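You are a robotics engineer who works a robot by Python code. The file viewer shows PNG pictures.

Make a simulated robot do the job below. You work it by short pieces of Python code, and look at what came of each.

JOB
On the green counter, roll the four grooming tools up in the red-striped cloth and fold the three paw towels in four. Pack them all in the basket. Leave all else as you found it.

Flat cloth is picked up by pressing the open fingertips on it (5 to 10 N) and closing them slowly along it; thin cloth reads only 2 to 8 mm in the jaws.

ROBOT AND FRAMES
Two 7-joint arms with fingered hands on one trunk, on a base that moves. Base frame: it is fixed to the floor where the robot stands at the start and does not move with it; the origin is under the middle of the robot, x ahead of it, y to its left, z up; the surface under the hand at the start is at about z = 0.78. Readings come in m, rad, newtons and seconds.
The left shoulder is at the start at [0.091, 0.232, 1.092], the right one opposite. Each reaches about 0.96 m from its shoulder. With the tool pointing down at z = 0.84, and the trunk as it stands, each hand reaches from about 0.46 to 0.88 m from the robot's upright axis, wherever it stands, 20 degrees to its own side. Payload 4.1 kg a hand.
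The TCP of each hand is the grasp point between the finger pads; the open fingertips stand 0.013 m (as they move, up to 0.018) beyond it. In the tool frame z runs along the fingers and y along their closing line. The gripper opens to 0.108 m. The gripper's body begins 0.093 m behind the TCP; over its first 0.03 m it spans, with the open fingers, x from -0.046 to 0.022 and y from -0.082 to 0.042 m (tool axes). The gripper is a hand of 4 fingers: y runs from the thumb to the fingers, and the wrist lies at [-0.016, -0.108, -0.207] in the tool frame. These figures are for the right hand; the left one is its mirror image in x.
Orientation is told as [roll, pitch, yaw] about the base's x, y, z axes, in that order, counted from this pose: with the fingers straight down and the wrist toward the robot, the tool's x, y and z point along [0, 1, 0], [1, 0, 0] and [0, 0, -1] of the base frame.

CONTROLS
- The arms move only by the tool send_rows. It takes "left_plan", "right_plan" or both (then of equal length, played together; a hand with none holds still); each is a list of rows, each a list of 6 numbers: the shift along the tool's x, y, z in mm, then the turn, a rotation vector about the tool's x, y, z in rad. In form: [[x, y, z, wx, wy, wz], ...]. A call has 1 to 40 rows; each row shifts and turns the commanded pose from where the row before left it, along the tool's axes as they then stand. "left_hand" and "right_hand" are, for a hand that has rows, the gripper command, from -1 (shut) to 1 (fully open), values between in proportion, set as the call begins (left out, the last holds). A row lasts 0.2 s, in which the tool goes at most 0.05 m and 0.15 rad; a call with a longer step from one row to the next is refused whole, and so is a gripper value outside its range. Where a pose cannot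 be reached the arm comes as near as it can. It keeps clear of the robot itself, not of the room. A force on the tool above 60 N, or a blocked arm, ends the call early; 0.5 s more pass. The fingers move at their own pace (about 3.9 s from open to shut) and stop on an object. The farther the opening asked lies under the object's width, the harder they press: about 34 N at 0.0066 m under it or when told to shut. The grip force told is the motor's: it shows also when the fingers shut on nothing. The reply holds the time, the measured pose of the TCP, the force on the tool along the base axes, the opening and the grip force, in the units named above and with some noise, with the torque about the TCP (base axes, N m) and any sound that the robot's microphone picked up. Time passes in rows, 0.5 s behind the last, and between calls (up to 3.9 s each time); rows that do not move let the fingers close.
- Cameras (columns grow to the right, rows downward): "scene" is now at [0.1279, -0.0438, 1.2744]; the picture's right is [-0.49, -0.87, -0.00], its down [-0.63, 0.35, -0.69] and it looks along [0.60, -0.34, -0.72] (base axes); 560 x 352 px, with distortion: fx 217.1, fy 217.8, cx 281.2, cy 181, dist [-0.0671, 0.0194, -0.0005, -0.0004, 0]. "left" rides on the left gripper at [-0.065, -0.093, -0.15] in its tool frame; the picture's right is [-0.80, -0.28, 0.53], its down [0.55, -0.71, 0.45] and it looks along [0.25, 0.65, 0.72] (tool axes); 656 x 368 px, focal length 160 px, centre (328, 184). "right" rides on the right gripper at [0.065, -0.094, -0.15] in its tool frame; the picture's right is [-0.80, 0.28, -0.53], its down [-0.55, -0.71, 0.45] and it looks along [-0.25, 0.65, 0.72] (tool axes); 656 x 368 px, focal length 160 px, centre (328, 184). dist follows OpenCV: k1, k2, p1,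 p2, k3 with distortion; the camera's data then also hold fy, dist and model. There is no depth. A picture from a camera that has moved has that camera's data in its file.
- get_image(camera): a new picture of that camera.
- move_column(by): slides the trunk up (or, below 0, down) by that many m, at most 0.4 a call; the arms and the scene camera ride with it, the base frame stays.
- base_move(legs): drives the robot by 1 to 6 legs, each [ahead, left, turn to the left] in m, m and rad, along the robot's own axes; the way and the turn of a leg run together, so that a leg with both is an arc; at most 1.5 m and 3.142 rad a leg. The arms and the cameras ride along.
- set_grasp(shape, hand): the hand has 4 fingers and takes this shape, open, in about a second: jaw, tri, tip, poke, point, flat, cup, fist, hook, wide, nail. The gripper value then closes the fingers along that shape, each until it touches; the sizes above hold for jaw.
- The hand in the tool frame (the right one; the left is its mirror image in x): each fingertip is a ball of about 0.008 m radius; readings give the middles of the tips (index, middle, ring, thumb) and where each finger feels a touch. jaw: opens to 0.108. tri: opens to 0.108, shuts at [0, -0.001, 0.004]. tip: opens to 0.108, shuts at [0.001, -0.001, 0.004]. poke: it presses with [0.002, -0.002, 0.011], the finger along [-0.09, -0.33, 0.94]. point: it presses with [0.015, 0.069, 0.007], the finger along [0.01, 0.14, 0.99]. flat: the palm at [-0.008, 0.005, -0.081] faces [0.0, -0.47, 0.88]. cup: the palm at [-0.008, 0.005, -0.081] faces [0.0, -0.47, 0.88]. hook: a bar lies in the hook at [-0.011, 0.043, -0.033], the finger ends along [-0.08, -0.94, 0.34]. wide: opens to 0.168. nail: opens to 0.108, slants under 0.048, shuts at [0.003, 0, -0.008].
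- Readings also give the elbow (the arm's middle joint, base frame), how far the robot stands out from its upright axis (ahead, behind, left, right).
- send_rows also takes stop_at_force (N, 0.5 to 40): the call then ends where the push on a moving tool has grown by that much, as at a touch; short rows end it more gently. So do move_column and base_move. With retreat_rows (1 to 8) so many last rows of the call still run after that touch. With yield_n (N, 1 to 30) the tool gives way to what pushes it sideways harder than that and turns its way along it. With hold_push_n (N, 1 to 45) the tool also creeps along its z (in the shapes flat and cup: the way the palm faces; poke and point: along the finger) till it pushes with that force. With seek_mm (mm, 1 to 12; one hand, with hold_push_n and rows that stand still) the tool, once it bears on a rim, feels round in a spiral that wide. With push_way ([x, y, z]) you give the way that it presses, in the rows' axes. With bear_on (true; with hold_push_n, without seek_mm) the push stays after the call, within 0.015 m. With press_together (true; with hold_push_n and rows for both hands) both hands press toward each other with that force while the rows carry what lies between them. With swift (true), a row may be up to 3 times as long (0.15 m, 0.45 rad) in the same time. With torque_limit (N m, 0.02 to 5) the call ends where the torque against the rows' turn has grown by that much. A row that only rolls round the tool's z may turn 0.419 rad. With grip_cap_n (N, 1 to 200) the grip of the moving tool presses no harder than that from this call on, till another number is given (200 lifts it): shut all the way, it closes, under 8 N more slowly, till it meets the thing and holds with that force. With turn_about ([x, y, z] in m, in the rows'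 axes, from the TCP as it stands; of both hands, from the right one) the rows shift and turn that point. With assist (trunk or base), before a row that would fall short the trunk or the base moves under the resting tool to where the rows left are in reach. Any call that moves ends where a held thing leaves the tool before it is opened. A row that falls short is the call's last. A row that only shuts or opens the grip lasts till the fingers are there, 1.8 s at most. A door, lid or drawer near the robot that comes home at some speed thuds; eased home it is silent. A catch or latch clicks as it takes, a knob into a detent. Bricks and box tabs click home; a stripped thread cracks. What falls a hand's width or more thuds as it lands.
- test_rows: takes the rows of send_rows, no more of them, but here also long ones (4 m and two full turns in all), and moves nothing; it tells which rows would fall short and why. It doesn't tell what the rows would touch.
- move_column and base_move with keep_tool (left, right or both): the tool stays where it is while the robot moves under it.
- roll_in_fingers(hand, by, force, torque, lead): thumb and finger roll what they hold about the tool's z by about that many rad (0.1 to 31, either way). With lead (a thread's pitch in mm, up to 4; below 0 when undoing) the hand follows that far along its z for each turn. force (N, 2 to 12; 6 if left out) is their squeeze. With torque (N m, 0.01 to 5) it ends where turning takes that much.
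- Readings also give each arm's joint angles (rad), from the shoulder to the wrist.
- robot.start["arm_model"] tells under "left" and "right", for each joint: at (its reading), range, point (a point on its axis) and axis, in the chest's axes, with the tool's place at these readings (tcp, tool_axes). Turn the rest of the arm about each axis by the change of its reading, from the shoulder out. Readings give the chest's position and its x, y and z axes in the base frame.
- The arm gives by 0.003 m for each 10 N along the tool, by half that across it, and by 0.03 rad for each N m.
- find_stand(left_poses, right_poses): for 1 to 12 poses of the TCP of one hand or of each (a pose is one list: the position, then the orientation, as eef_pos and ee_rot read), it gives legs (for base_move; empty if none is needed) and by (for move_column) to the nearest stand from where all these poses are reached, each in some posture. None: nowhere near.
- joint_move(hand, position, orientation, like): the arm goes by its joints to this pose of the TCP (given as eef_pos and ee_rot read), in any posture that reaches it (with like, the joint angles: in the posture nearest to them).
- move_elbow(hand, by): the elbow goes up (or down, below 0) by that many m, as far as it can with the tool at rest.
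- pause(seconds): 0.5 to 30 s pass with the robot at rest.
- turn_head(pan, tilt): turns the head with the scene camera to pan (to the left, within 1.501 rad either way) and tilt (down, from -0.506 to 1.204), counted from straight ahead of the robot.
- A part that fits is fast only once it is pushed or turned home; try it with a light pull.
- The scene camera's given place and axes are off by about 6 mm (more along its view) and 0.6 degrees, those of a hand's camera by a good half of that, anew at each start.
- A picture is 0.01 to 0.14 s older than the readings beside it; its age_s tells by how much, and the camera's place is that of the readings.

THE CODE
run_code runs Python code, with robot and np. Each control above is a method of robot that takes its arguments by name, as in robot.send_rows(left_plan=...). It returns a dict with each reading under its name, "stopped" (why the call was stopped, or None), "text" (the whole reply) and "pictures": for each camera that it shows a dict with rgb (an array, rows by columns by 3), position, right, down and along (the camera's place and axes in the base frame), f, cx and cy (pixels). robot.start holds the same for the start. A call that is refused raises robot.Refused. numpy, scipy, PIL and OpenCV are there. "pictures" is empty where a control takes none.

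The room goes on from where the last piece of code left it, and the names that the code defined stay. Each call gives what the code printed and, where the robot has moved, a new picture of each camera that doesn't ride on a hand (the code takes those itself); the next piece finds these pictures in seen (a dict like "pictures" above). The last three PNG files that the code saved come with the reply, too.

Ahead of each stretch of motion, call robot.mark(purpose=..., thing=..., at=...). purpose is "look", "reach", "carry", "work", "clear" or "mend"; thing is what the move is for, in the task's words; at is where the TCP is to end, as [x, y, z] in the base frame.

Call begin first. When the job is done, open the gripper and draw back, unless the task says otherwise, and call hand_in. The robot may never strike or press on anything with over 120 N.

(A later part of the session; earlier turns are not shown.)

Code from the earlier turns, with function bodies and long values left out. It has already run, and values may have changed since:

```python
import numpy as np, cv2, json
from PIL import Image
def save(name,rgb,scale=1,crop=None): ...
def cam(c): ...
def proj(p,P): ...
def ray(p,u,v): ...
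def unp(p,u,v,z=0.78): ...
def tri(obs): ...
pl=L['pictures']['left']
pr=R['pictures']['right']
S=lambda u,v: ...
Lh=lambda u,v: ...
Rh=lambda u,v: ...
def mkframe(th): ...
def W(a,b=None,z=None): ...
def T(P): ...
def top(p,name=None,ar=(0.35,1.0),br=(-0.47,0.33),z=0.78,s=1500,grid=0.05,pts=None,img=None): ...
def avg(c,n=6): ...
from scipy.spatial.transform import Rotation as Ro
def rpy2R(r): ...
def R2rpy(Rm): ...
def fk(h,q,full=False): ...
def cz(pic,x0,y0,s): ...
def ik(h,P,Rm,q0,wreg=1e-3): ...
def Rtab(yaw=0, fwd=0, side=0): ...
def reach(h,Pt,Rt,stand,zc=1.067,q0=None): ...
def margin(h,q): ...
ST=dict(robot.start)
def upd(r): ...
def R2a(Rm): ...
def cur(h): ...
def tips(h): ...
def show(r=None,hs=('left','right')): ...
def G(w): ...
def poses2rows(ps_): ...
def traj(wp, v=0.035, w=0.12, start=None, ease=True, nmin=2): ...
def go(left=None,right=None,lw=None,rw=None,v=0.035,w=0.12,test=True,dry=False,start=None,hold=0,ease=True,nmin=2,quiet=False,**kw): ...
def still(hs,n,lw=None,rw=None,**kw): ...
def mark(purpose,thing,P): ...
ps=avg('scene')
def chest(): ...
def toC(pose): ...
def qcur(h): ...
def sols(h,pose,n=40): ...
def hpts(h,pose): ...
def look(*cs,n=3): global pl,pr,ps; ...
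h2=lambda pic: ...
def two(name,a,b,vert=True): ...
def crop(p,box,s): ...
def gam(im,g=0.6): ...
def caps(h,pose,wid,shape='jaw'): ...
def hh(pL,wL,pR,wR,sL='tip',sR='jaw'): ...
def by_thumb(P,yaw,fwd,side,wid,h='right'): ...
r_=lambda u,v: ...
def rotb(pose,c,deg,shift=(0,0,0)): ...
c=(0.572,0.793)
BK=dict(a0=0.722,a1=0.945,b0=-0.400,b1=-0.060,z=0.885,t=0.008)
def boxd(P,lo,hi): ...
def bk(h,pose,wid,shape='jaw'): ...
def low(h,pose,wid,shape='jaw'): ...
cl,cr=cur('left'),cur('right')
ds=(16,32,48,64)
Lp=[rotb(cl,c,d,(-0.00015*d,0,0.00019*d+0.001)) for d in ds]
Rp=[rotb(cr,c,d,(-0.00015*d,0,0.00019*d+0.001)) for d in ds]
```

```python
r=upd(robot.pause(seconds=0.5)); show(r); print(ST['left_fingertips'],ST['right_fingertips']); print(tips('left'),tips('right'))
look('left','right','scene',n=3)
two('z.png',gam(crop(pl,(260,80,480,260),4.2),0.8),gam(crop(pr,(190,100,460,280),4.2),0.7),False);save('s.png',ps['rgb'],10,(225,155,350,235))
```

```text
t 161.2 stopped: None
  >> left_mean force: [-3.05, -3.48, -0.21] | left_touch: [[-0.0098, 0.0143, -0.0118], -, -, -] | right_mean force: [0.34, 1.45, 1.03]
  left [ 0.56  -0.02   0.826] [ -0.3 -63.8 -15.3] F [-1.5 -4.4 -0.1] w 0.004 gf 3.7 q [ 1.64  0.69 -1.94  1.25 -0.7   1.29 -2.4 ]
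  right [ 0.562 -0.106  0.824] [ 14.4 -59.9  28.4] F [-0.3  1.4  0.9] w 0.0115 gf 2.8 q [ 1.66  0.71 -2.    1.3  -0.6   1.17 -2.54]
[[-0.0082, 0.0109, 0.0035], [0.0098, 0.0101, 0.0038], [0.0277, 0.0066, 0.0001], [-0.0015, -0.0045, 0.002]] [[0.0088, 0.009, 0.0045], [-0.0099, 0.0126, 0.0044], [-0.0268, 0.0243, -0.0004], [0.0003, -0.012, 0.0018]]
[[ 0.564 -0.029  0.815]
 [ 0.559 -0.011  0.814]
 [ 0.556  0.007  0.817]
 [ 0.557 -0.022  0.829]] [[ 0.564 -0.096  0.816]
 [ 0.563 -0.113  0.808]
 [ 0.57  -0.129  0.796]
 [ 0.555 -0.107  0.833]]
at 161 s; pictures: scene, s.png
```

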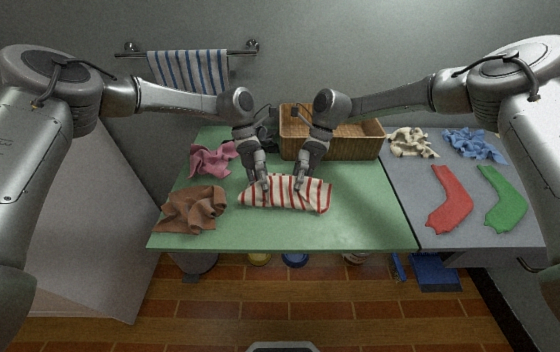

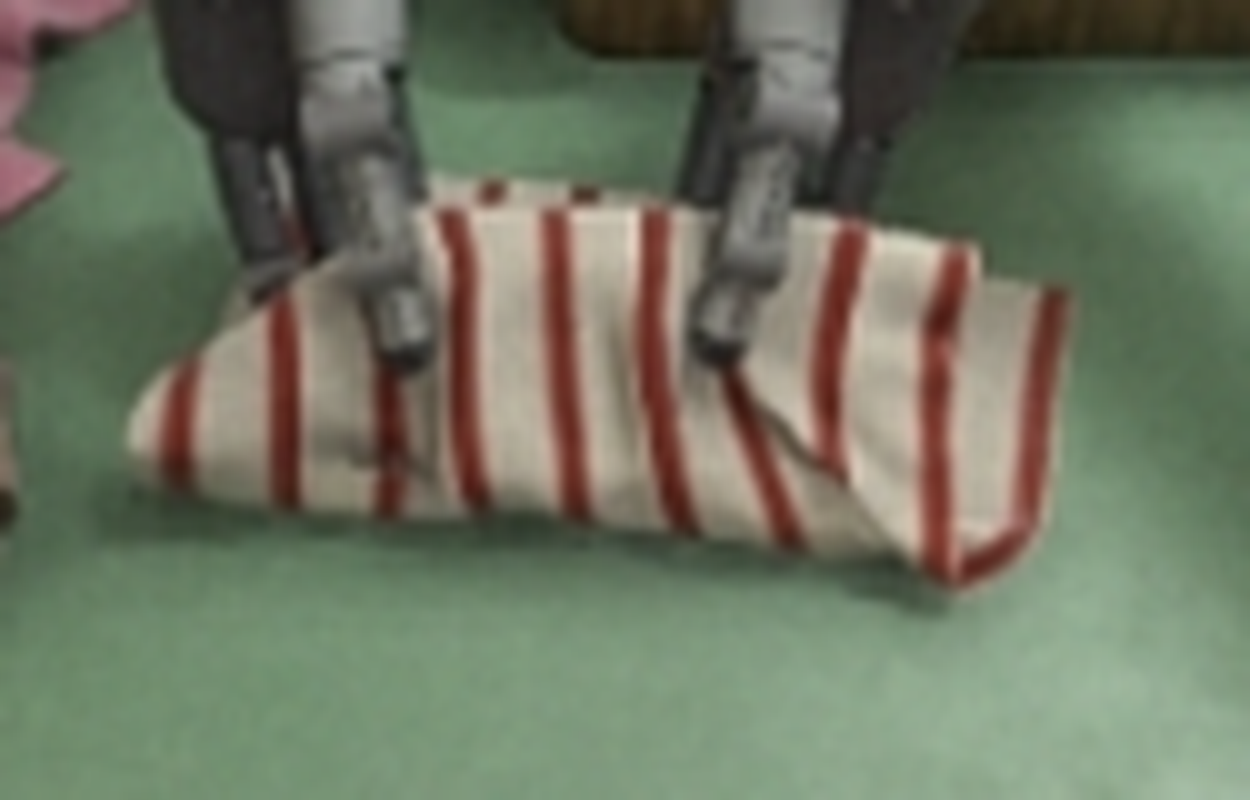

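View /workdir/runs/start0/z.png

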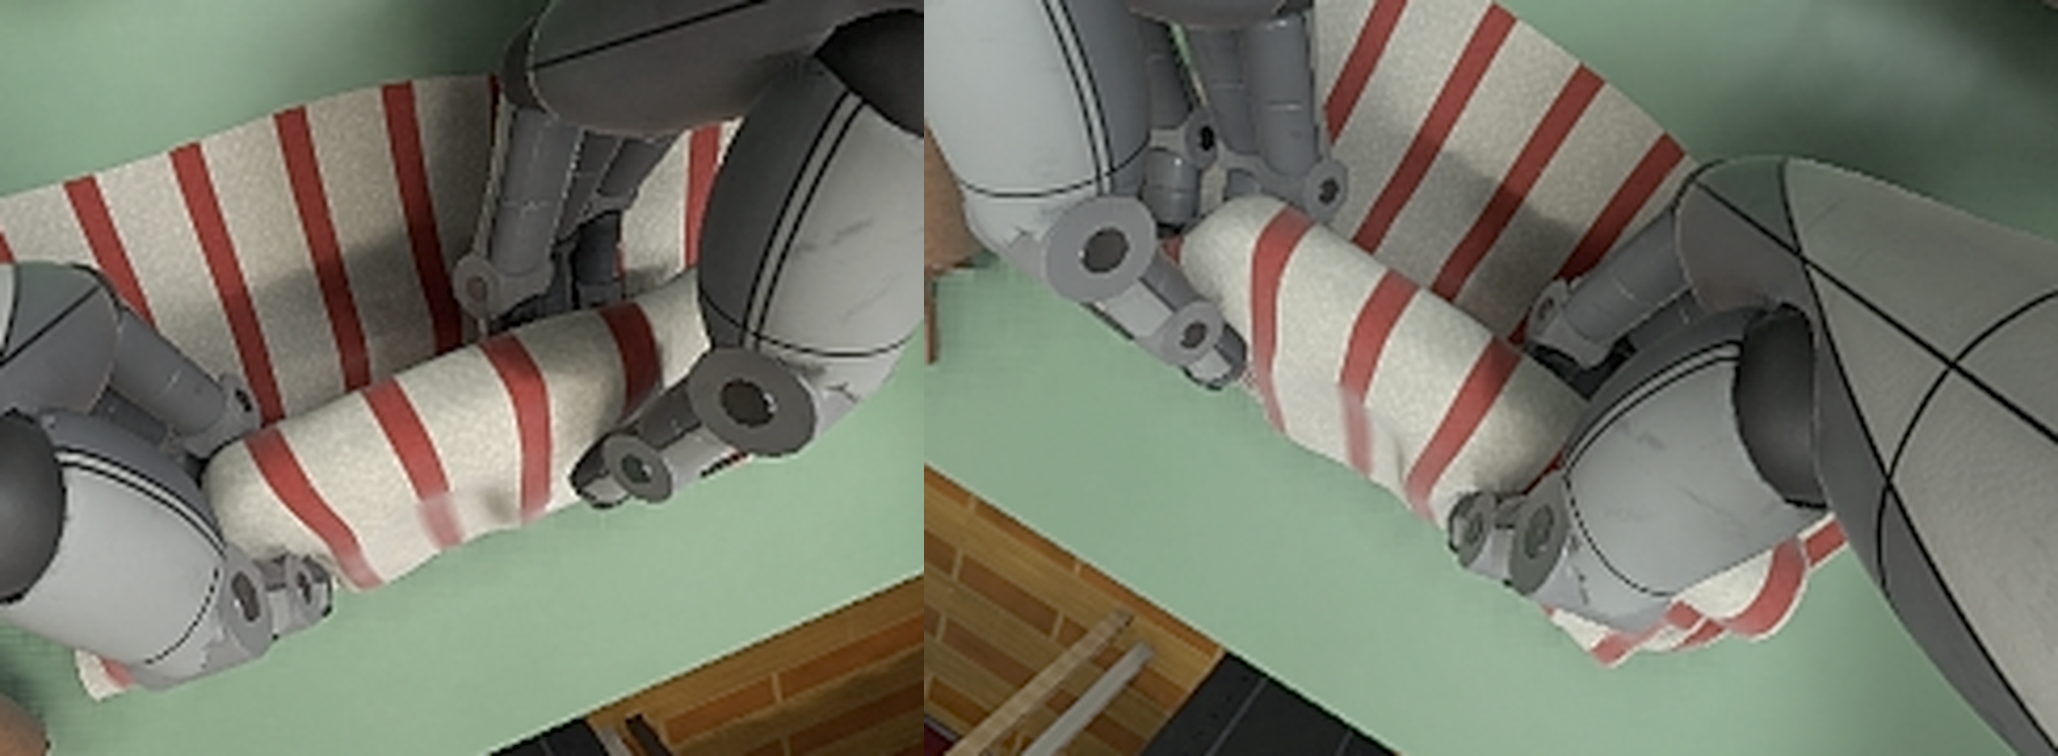

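```python
l_=cz(pl,260,80,4.2); r_=lambda u,v:cz(pr,190,100,4.2)(u-924,v); s_=cz(ps,225,155,10)
for k,o in dict(far4=[l_(290,108),r_(1505,8),s_(492,183)],far5=[l_(398,85),r_(1590,68),s_(583,190)],
   top4=[l_(262,432),r_(1297,215),s_(450,208)],top5=[l_(385,382),r_(1402,275),s_(555,207)],top6=[l_(500,337),r_(1503,347),s_(655,207)],
   cr4=[l_(365,586),r_(1272,422)],cr5=[l_(445,545),r_(1360,468)],cr6=[l_(535,516),r_(1420,515)]).items():
    P,e=tri(o);print(k,T(P).round(3),np.abs(e).max())
for u,v in ((180,490),(285,505),(390,517),(478,508),(575,520),(683,533),(790,547),(950,588),(1070,295)):
    print(T(unp(ps,*s_(u,v)[1:],0.787)).round(3),end=' ')
i1=top(pl,None,ar=(0.48,0.74),br=(-0.24,0.10),s=2600,z=0.783,grid=0.02);i2=top(pr,None,ar=(0.48,0.74),br=(-0.24,0.10),s=2600,z=0.783,grid=0.02)
Image.fromarray(np.hstack([i1,i2])).save('t1.png')
save('s1.png',np.asarray(gam(Image.fromarray(ps['rgb']),0.8)),20,(240,185,310,215))
```

```text
far4 [ 0.666 -0.053  0.793] 15.3
far5 [ 0.661 -0.08   0.795] 15.4
top4 [ 0.605 -0.031  0.833] 2.7
top5 [ 0.604 -0.062  0.833] 2.9
top6 [ 0.602 -0.091  0.834] 2.4
cr4 [ 0.539 -0.036  0.816] 0.3
cr5 [ 0.532 -0.064  0.804] 0.2
cr6 [ 0.54  -0.089  0.82 ] 0.6
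[0.536 0.041 0.787] [0.531 0.011 0.787] [ 0.526 -0.019  0.787] [ 0.53  -0.043  0.787] [ 0.526 -0.071  0.787] [ 0.521 -0.101  0.787] [ 0.516 -0.13   0.787] [ 0.503 -0.173  0.787] [ 0.612 -0.223  0.787]
at 161 s; pictures: t1.png, s1.png
```

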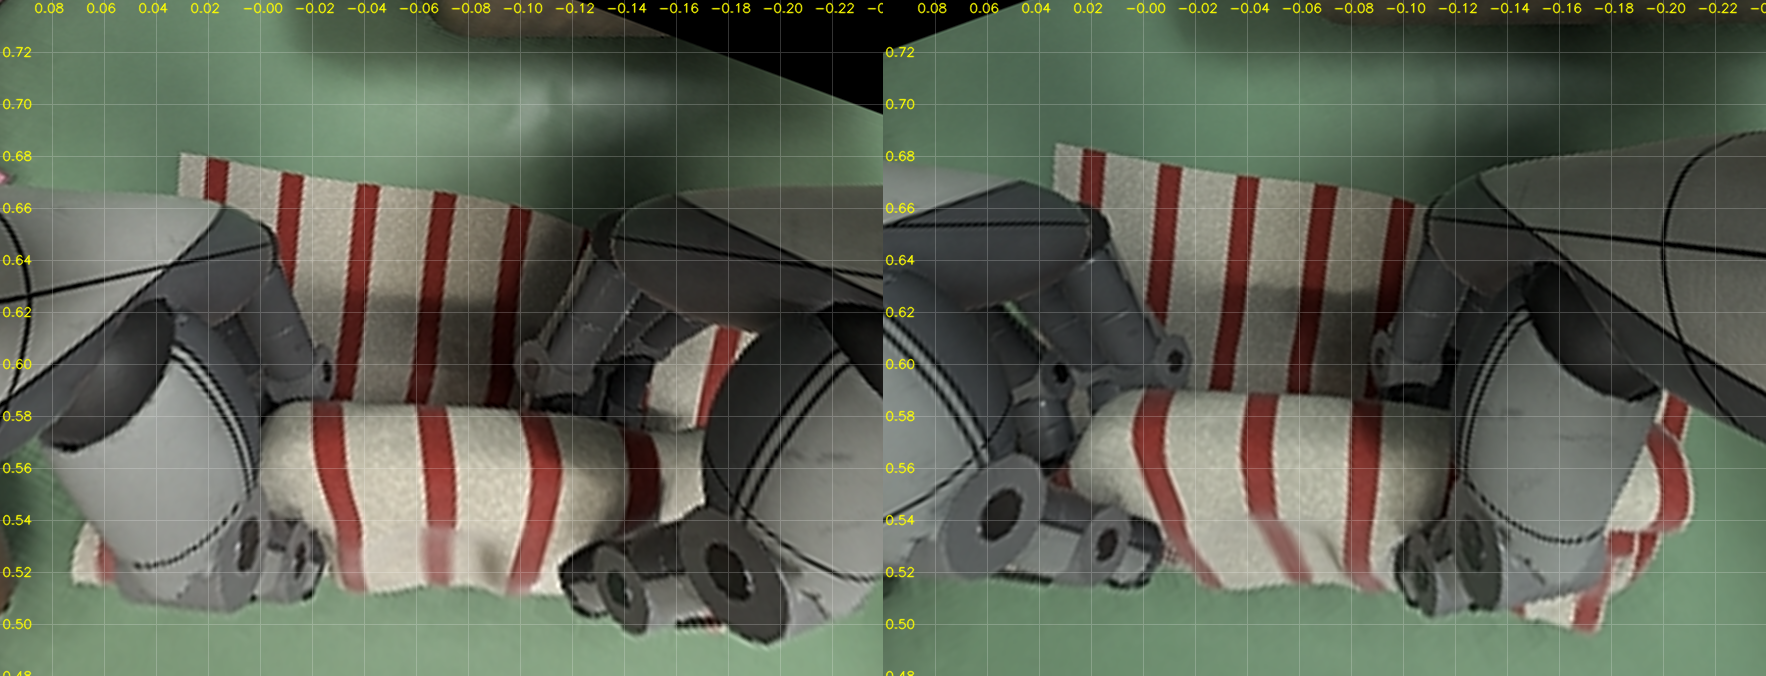

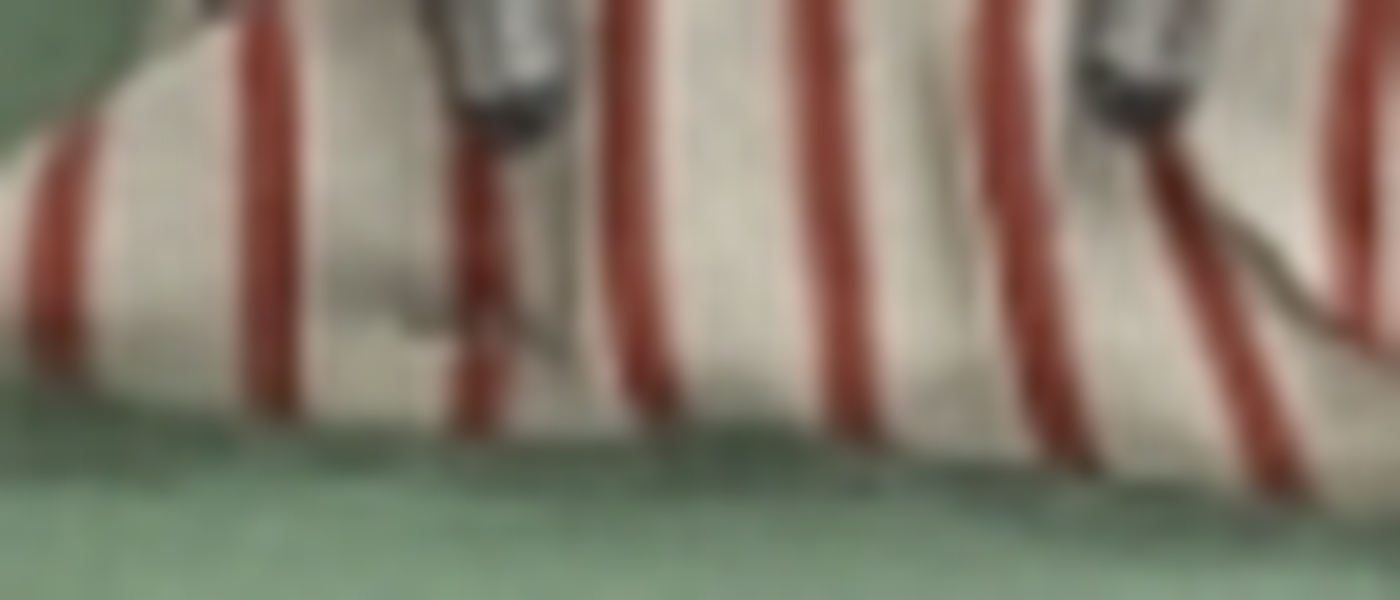

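```python
c0l=np.array([0.55,-0.02,0.801,0,0.3,-14.7]); c0r=np.array([0.555,-0.107,0.801,7.2,3.3,15.3])
def at(p0,deg,P):
    q=rotb(p0,(0,0),deg); q[:3]=P; return q
Lp=[at(c0l,48,(0.555,-0.02,0.824)),at(c0l,28,(0.549,-0.02,0.819))];Rp=[at(c0r,48,(0.557,-0.107,0.823)),at(c0r,28,(0.551,-0.107,0.819))]
mark('work','roll the red-striped cloth up',Rp[-1])
go(left=Lp,right=Rp,v=0.008,w=0.1)
print(ST['left_fingertips'],ST['right_fingertips'])
look('left','right','scene',n=2)
two('z1.png',gam(crop(pl,(260,80,520,300),3.6),0.8),gam(crop(pr,(170,100,460,320),3.6),0.7),False);save('s2.png',ps['rgb'],10,(225,155,350,235))
```

```text
t 163.2 stopped: None
  >> left_touch: [[-0.01, 0.0142, -0.0124], -, -, -] | right_touch: [-, [-0.014, 0.0116, 0.0106], -, -] | left joints allow a turn about the tool's z of: [0.698, -6.283] | right joints allow a turn about the tool's z of: [6.283, -0.524]
  left [ 0.549 -0.02   0.82 ] [ -0.1 -27.8 -14.8] F [-0.4 -3.4 -0.3] w 0.004 gf 2.8 q [ 1.9   0.83 -2.08  1.77 -1.26  0.66 -1.92]
  right [ 0.551 -0.107  0.82 ] [  7.7 -24.9  19. ] F [-0.4  0.6  1.6] w 0.0115 gf 3.0 q [ 1.97  0.81 -2.23  1.79 -1.11  0.46 -2.11]
[[-0.0082, 0.0109, 0.0035], [0.0098, 0.0101, 0.0038], [0.0277, 0.0066, 0.0001], [-0.0015, -0.0045, 0.002]] [[0.0088, 0.009, 0.0045], [-0.0103, 0.0122, 0.0031], [-0.0268, 0.0243, -0.0004], [0.0003, -0.012, 0.0018]]
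at 163 s; pictures: scene, z1.png, s2.png
```

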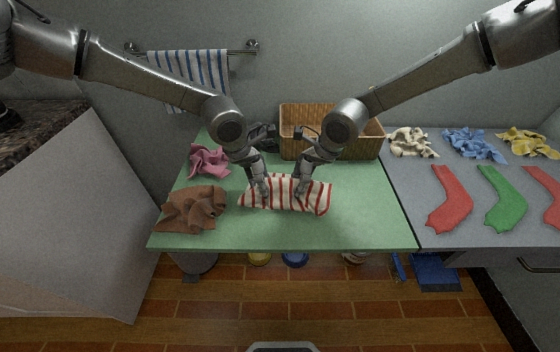

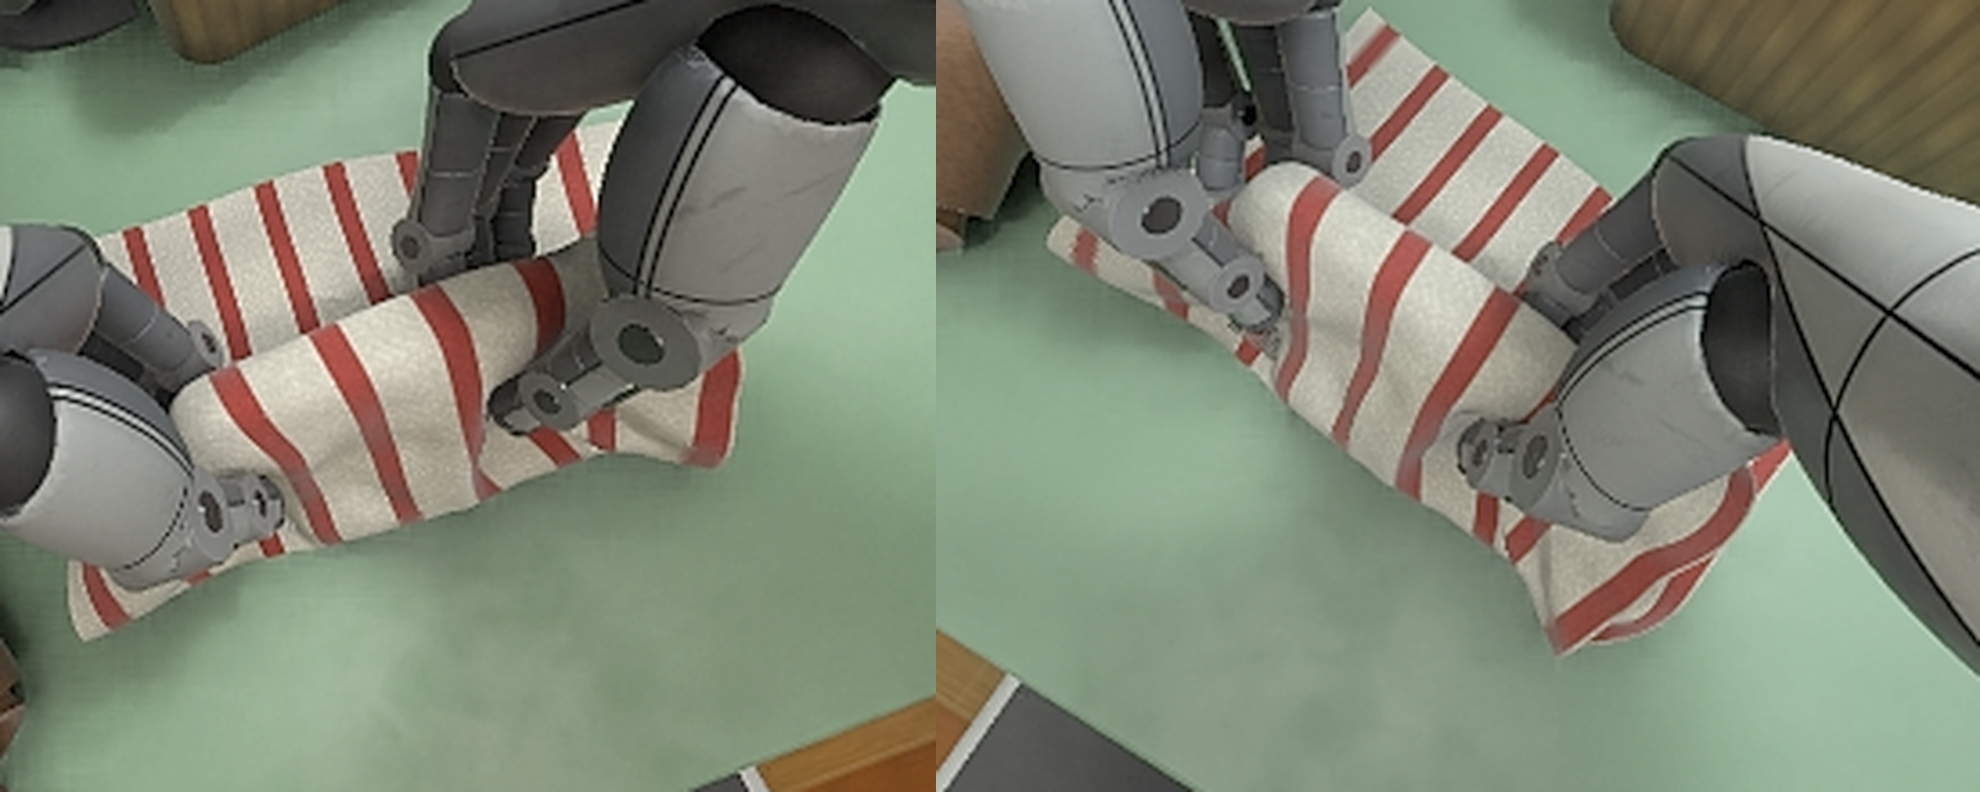

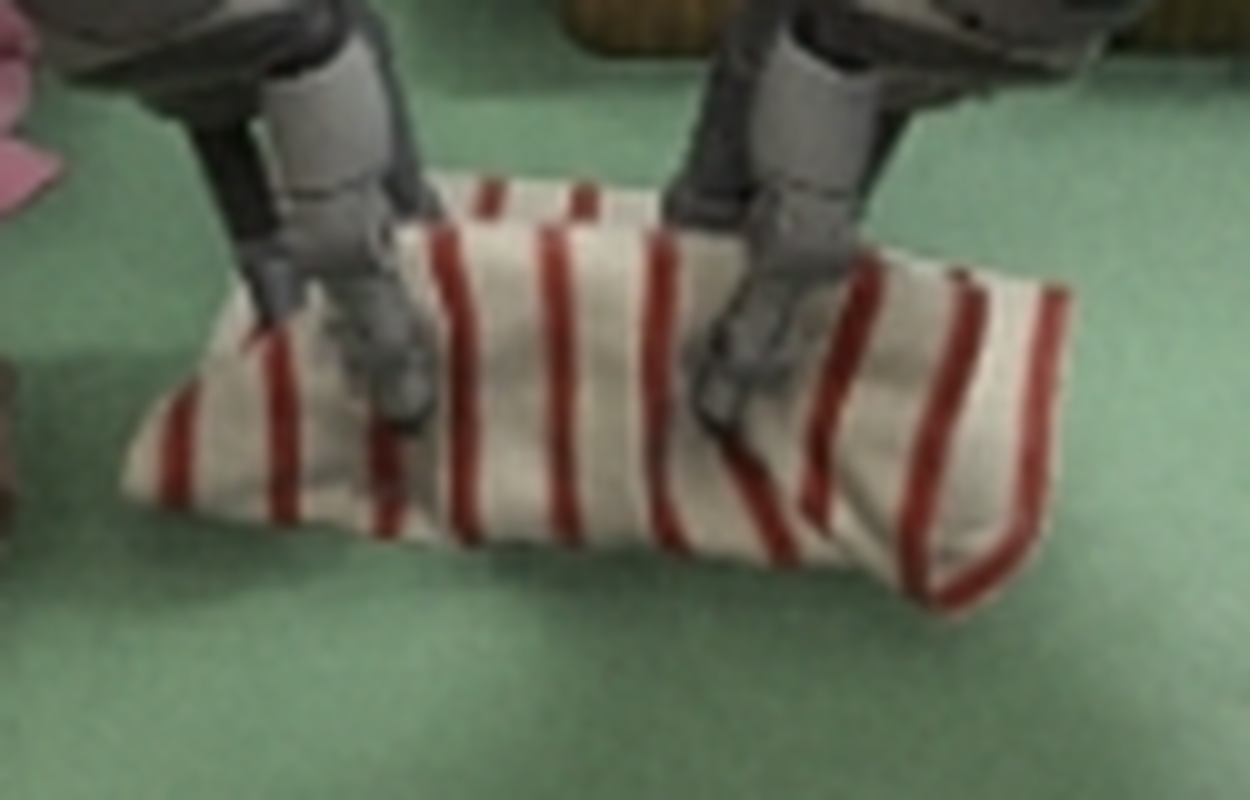

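```python
Lp=[at(c0l,24,(0.550,-0.02,0.819)),at(c0l,19,(0.550,-0.02,0.816)),at(c0l,14,(0.549,-0.02,0.811))];Rp=[at(c0r,24,(0.552,-0.107,0.820)),at(c0r,19,(0.552,-0.107,0.818)),at(c0r,14,(0.551,-0.107,0.812))]
mark('clear','roll of red-striped cloth',Rp[-1])
go(left=Lp,right=Rp,lw=0.075,rw=0.075,nmin=11,ease=False,v=0.008,w=0.1)
look('left','right','scene',n=2)
two('z2.png',gam(crop(pl,(260,80,520,300),3.6),0.8),gam(crop(pr,(170,100,460,320),3.6),0.7),False);save('s3.png',ps['rgb'],10,(225,155,350,235))
```

```text
t 166.0 stopped: None
  >> left_touch: [-, [0.0136, 0.0471, 0.0133], -, -] | left joints allow a turn about the tool's z of: [3.142, -6.283] | right joints allow a turn about the tool's z of: [6.283, -2.967]
  left [ 0.551 -0.021  0.818] [ -0.2 -12.5 -14.7] F [-2.6 -1.6 14.4] w 0.0752 gf 0.1 q [ 2.03  0.78 -2.15  1.94 -1.82  0.56 -1.32]
  right [ 0.55  -0.107  0.811] [  7.4 -10.4  16.7] F [-0.9  0.7  1.7] w 0.0742 gf 0.1 q [ 1.99  0.8  -2.12  1.95 -1.91  0.51 -1.36]
at 167 s; pictures: scene, z2.png, s3.png
```

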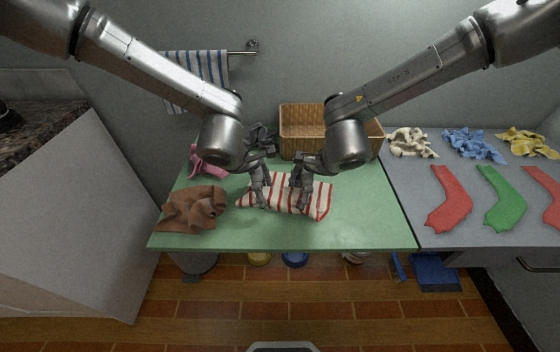

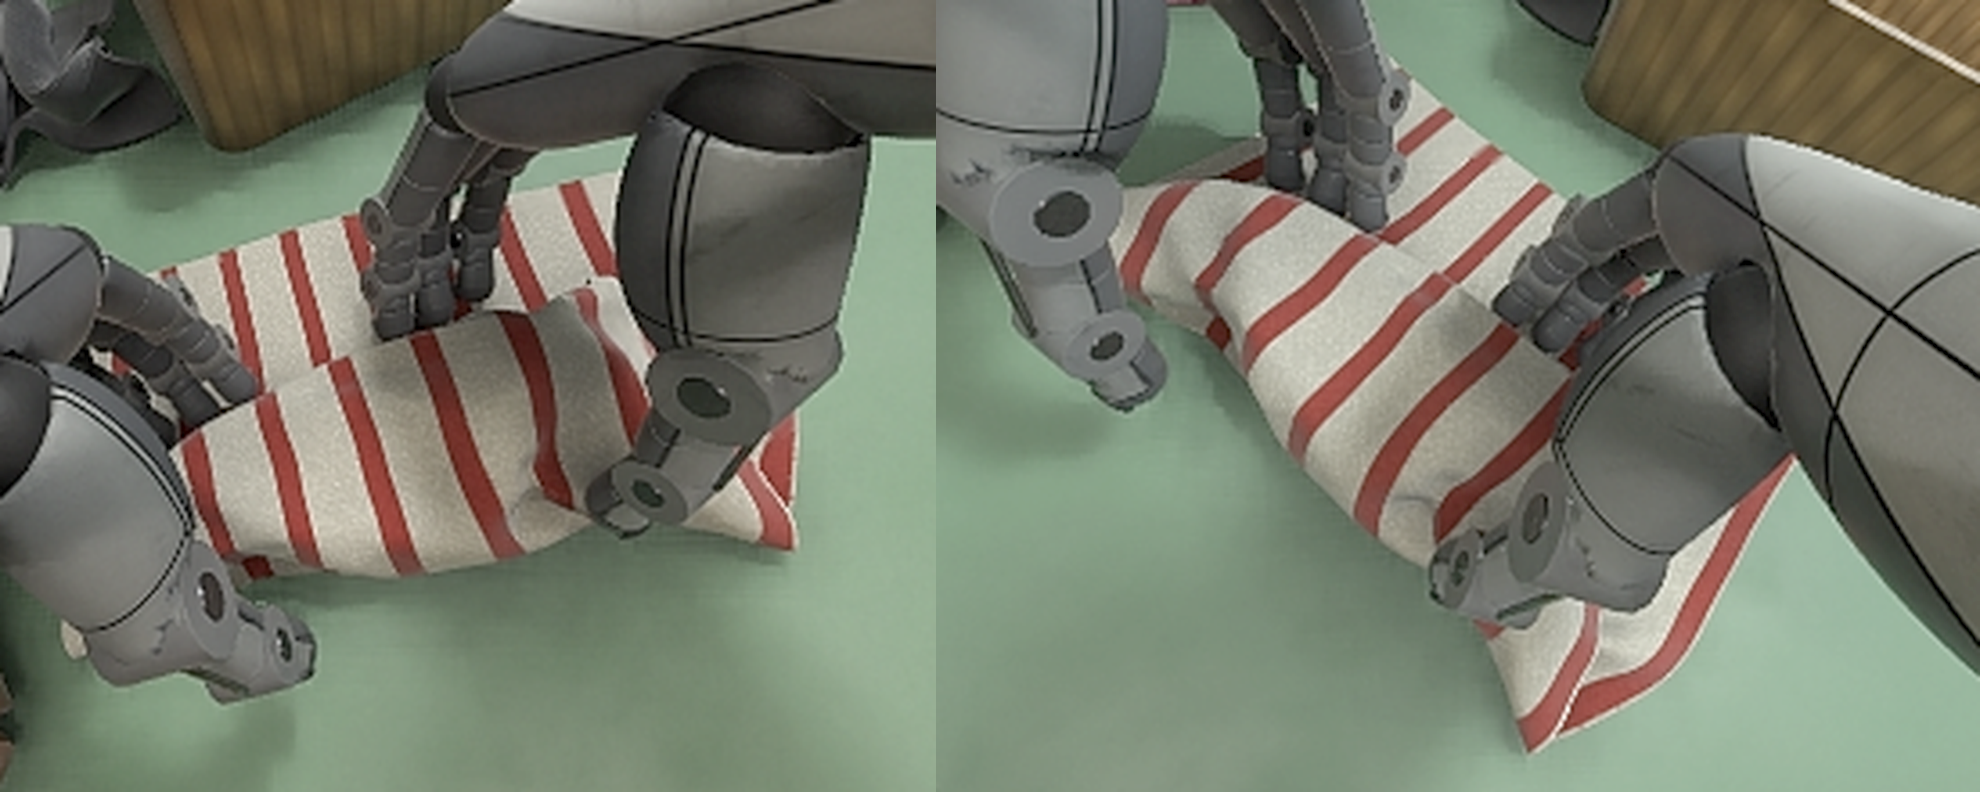

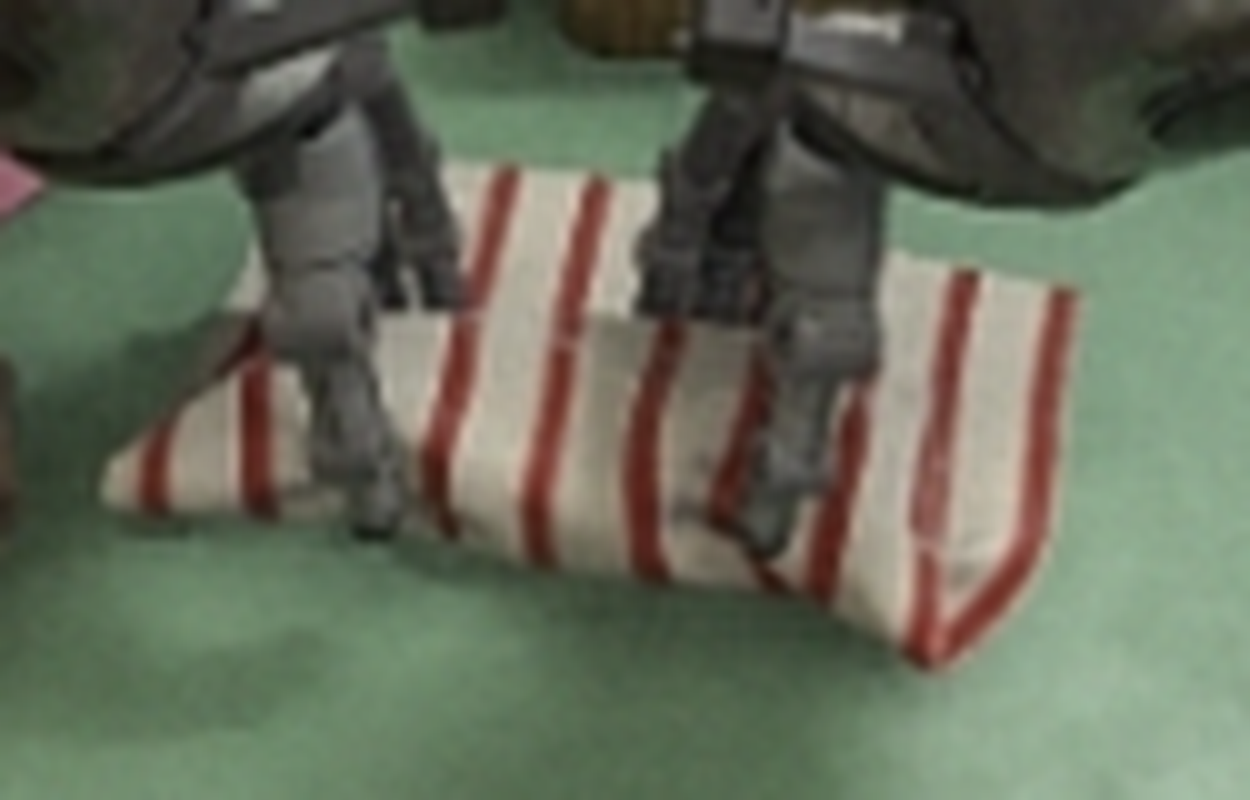

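```python
Lp=[[0.552,-0.021,0.835,0,-10,-15],[0.556,-0.015,0.865,-5,-6,-13],[0.60,0.05,0.885,-40,0,-5]];Rp=[[0.551,-0.107,0.832,7,-9,16],[0.553,-0.115,0.865,10,-6,14],[0.575,-0.22,0.885,45,0,5]]
mark('reach','far edge of the red-striped cloth',Rp[-1])
go(left=Lp,right=Rp,v=[0.012,0.02,0.03],w=0.12)
look('left','right','scene',n=3)
two('z3.png',gam(crop(pl,(260,60,560,330),3.2),0.8),gam(crop(pr,(100,60,400,330),3.2),0.8),False);save('s4.png',ps['rgb'],10,(225,155,350,235))
top(ps,'t2.png',ar=(0.46,0.74),br=(-0.26,0.10),s=3000,z=0.787,grid=0.02);
```

```text
t 169.5 stopped: None
  >> left joints allow a turn about the tool's z of: [0.0, 0.0] | right joints allow a turn about the tool's z of: [6.283, 0.0]
  left [0.599 0.052 0.877] [-40.   -1.1  -5.4] F [-1.2 -2.2 -0.5] w 0.0749 gf 0.1 q [ 1.88  1.12 -2.02  1.84 -1.3   0.43 -2.89]
  right [ 0.575 -0.221  0.885] [44.8  0.1  5. ] F [-0.5  1.   0.9] w 0.0742 gf 0.0 q [ 1.52  1.29 -1.54  1.91 -1.42  0.68 -2.99]
at 169 s; pictures: scene, z3.png, s4.png, t2.png
```

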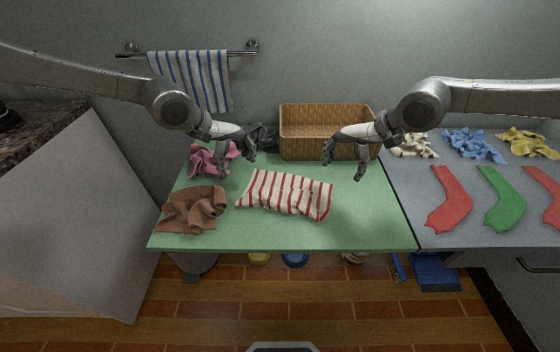

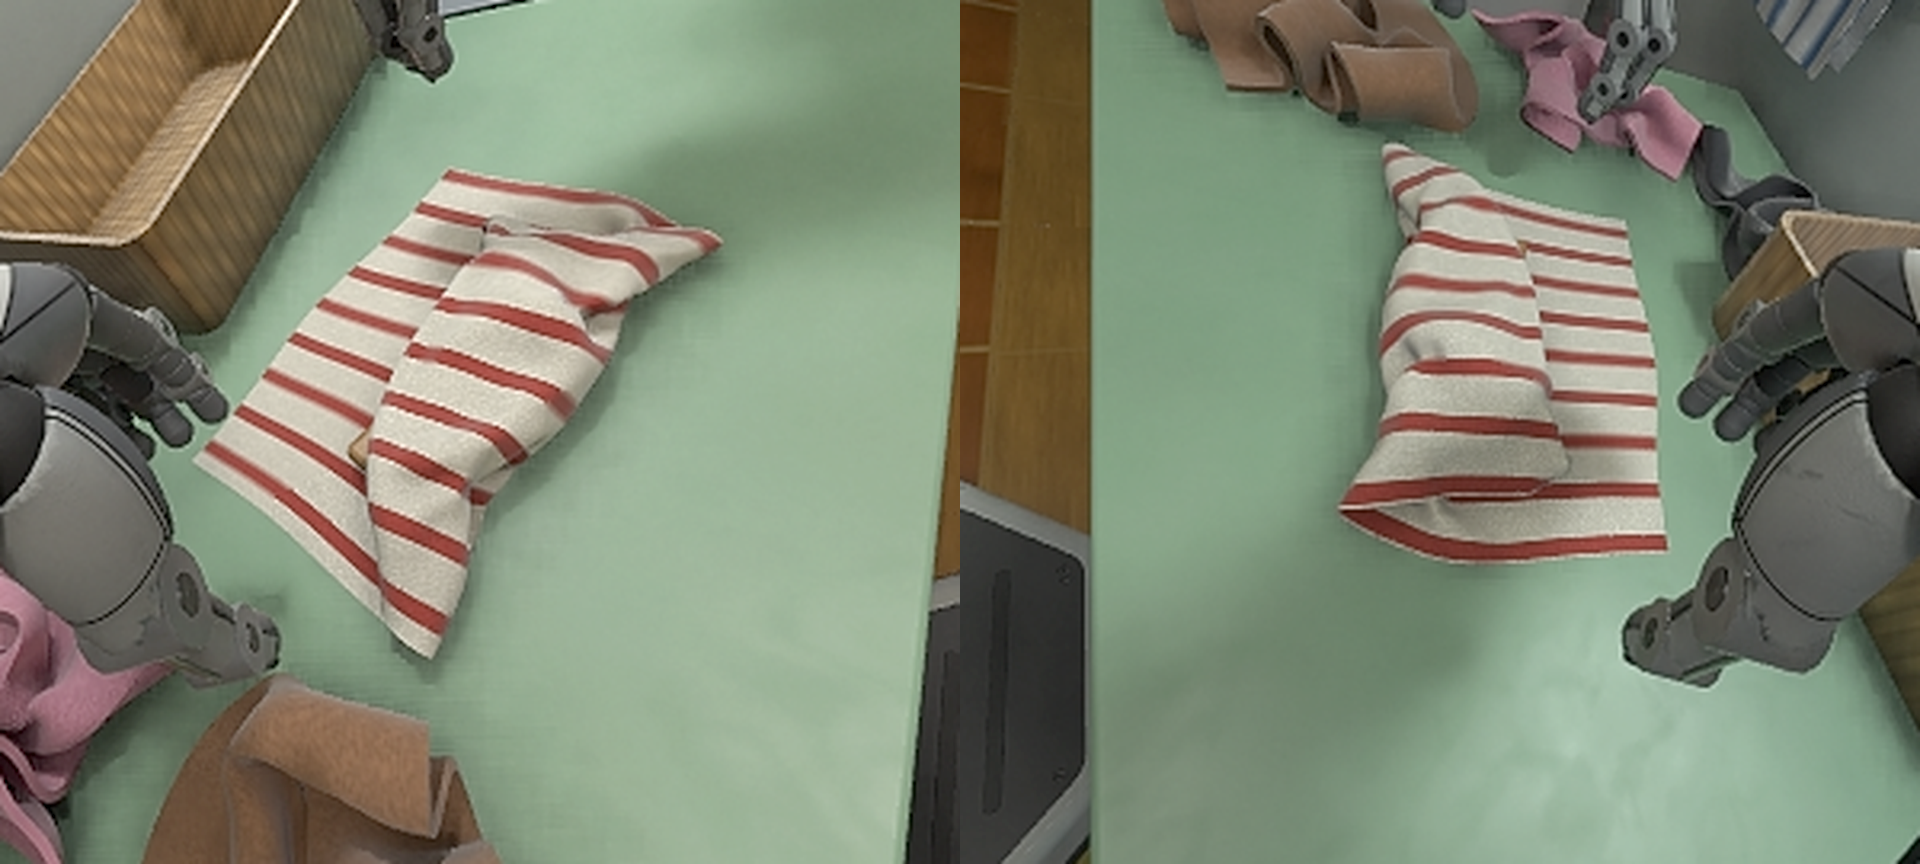

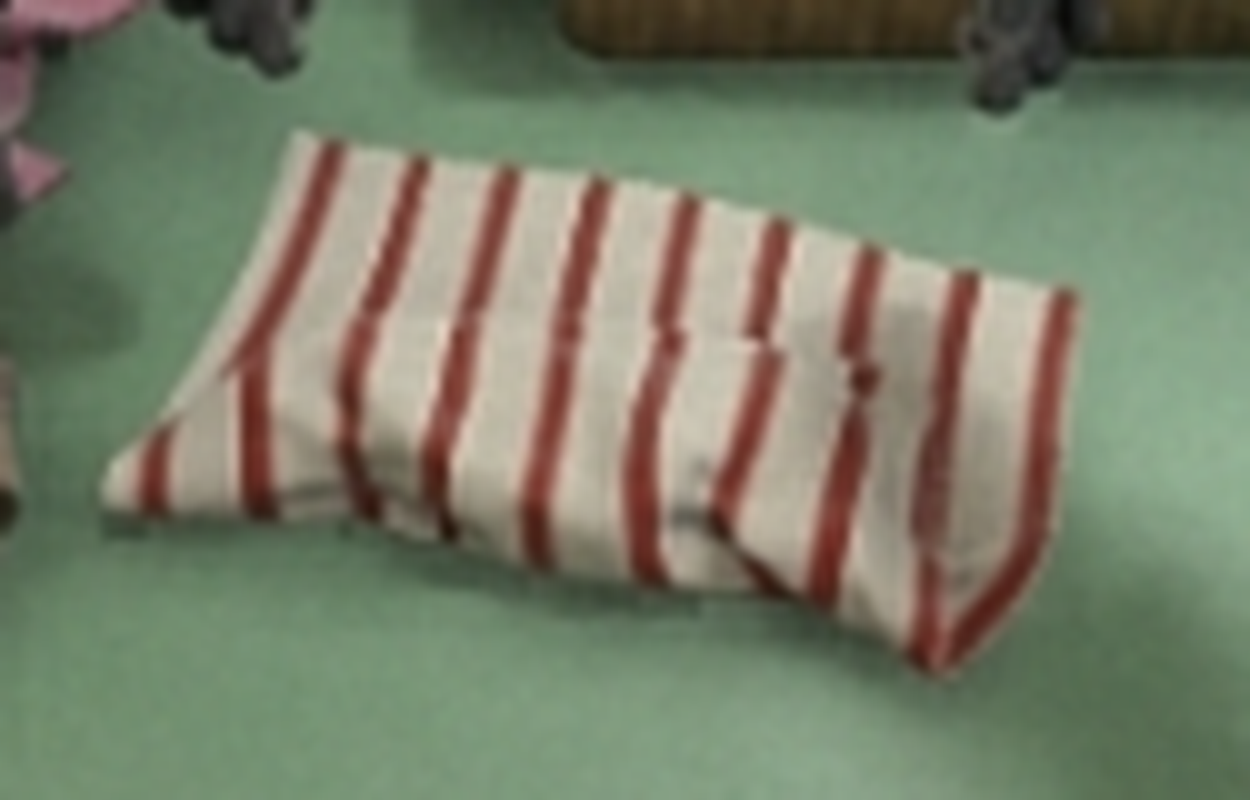

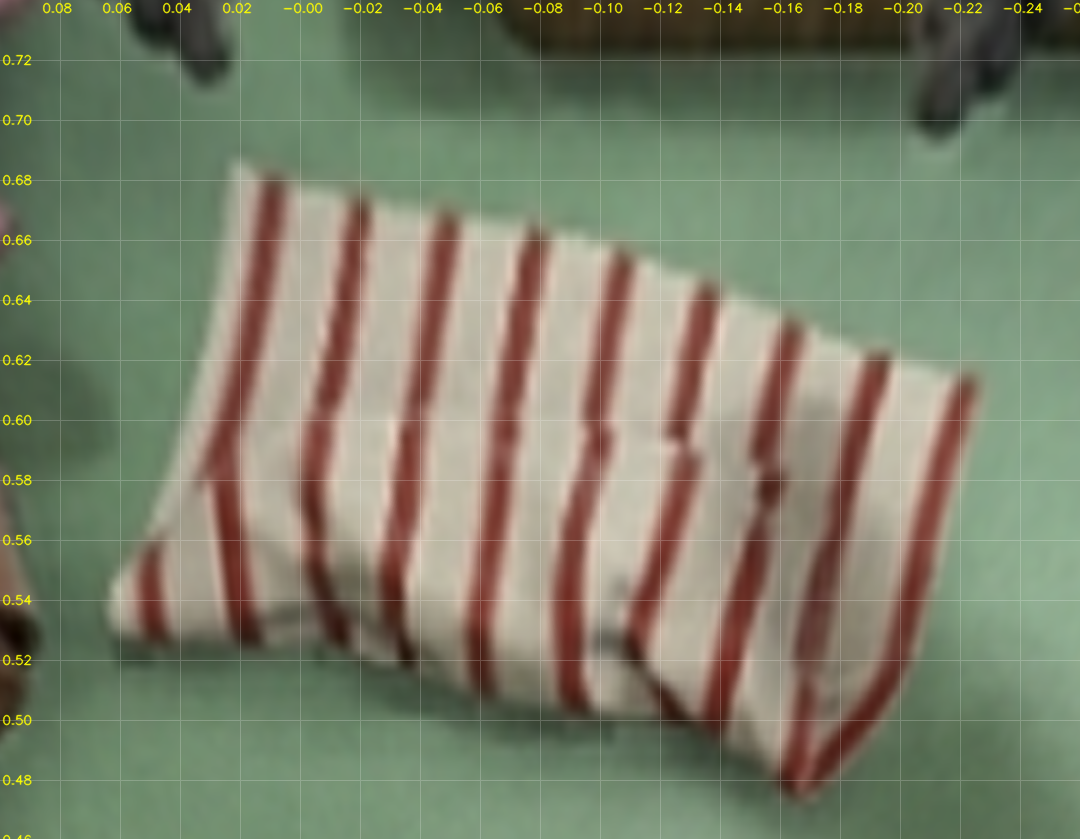

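```python
i1=top(pl,None,ar=(0.46,0.72),br=(-0.25,0.09),s=2800,z=0.79,grid=0.02);i2=top(pr,None,ar=(0.46,0.72),br=(-0.25,0.09),s=2800,z=0.79,grid=0.02)
Image.fromarray(np.hstack([i1,i2])).save('t3.png')
l_=cz(pl,260,60,3.2); r_=lambda u,v:cz(pr,100,60,3.2)(u-960,v); s_=cz(ps,225,155,10)
for k,o in dict(e3=[l_(372,447),r_(1525,247),s_(365,320)],e4=[l_(385,398),r_(1533,290),s_(465,318)],e5=[l_(408,351),r_(1540,333),s_(568,330)],e6=[l_(440,304),r_(1548,378),s_(672,335)],e7=[l_(482,258),r_(1557,432),s_(770,352)],kink=[l_(585,315),r_(1412,358),s_(712,505)],FL=[l_(193,460),r_(1622,220),s_(298,130)],FR=[l_(446,168),r_(1667,551),s_(1078,290)]).items():
    P,e=tri(o);print(k,T(P).round(3),np.abs(e).max())
```

```text
e3 [ 0.593 -0.011  0.795] 3.6
e4 [ 0.595 -0.041  0.791] 1.5
e5 [ 0.593 -0.072  0.789] 1.6
e6 [ 0.587 -0.104  0.791] 2.3
e7 [ 0.578 -0.136  0.792] 3.6
kink [ 0.516 -0.102  0.806] 2.3
FL [0.688 0.024 0.788] 0.8
FR [ 0.622 -0.225  0.779] 1.3
at 169 s; pictures: t3.png
```

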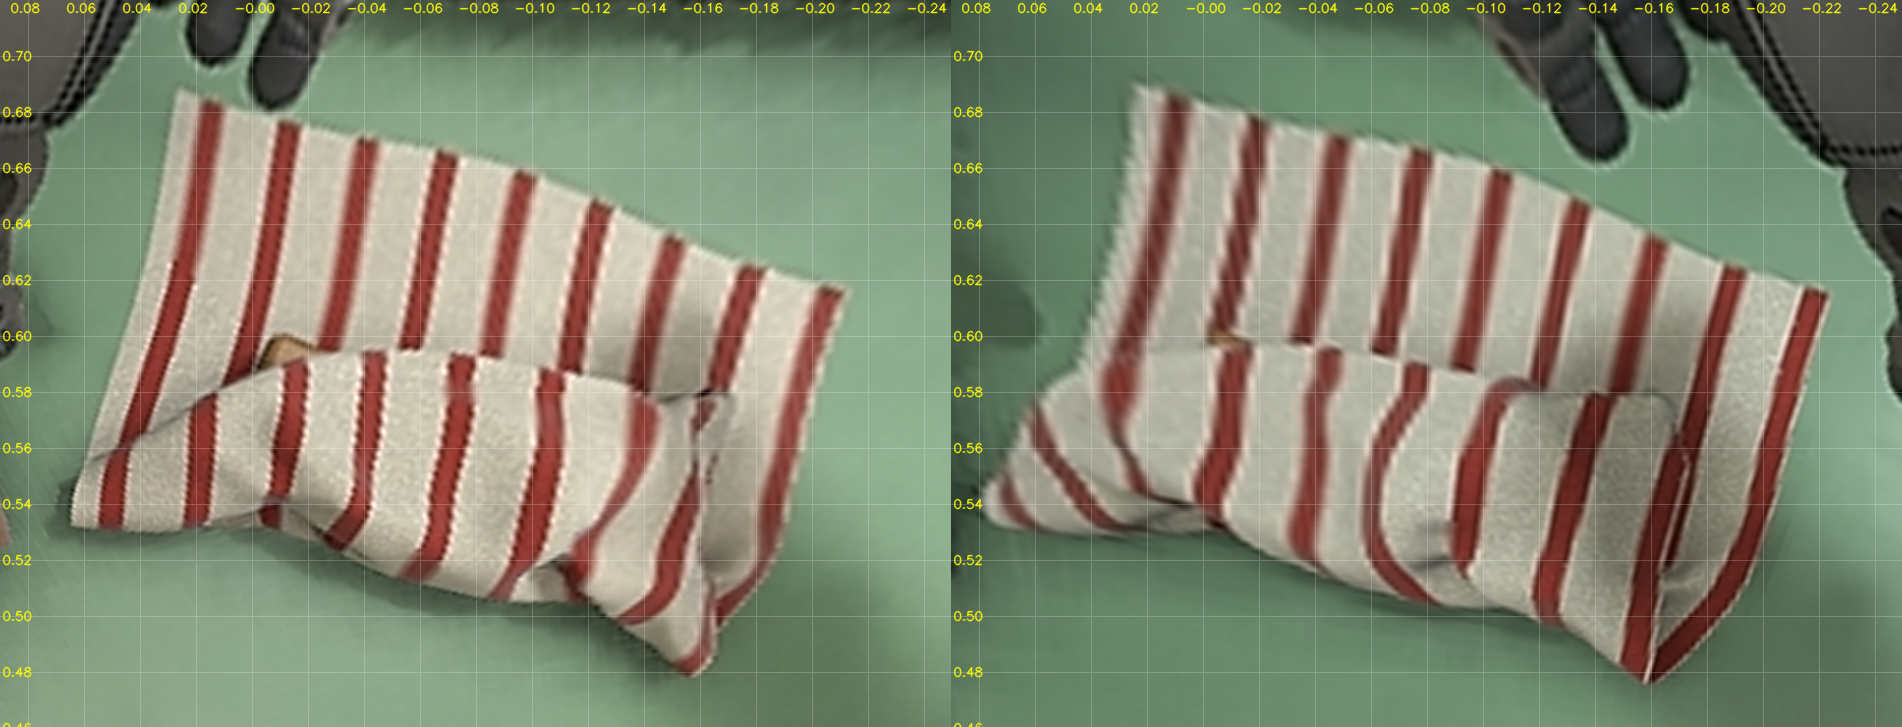

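```python
L0=np.array([0.622,-0.040,0.799,-12,-2,-16]);R0p=np.array([0.611,-0.132,0.799,-12,-2,16])
up=lambda p,dz,da=0,db=0: np.array(p,float)+[da,db,dz,0,0,0]
print(hh(L0,0,R0p,0,'jaw'),bk('right',R0p,0.0),bk('left',L0,0.0),low('left',L0,0),low('right',R0p,0))
mark('reach','tail of the red-striped cloth',R0p)
go(left=[[0.62,-0.01,0.86,-20,-1,-13],up(L0,0.03,0.004),up(L0,0.002)],right=[[0.605,-0.165,0.865,5,-1,14],up(R0p,0.03,0.004),up(R0p,0.002)],lw=0.0,rw=0.0,v=[0.015,0.012,0.008],w=0.1,grip_cap_n=5)
print(tips('left'),tips('right'))
look('left','right',n=2)
two('z4.png',gam(crop(pl,(260,80,520,330),3.4),0.8),gam(crop(pr,(150,80,440,330),3.4),0.8),False)
```

```text
(np.float64(0.0143), np.int64(17), np.int64(17)) 0.0682 0.0568 0.7777 0.7777
t 173.3 stopped: None
  >> left joints allow a turn about the tool's z of: [2.793, -6.283] | right joints allow a turn about the tool's z of: [5.061, -3.142]
  left [ 0.623 -0.041  0.801] [-11.7  -2.1 -16. ] F [-2.7 -3.4 -0.7] w 0.0 gf 2.8 q [ 1.88  0.77 -2.04  1.78 -2.03  0.48 -1.47]
  right [ 0.611 -0.131  0.801] [-11.7  -2.   16. ] F [-1.4  0.6  0.5] w 0.0 gf 2.6 q [ 1.54  0.89 -1.56  1.95 -2.22  1.11 -1.23]
[[ 0.624 -0.051  0.799]
 [ 0.627 -0.034  0.795]
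 [ 0.632 -0.016  0.793]
 [ 0.615 -0.04   0.799]] [[ 0.617 -0.122  0.799]
 [ 0.612 -0.14   0.794]
 [ 0.61  -0.158  0.793]
 [ 0.604 -0.128  0.799]]
at 173 s; pictures: scene, z4.png
```

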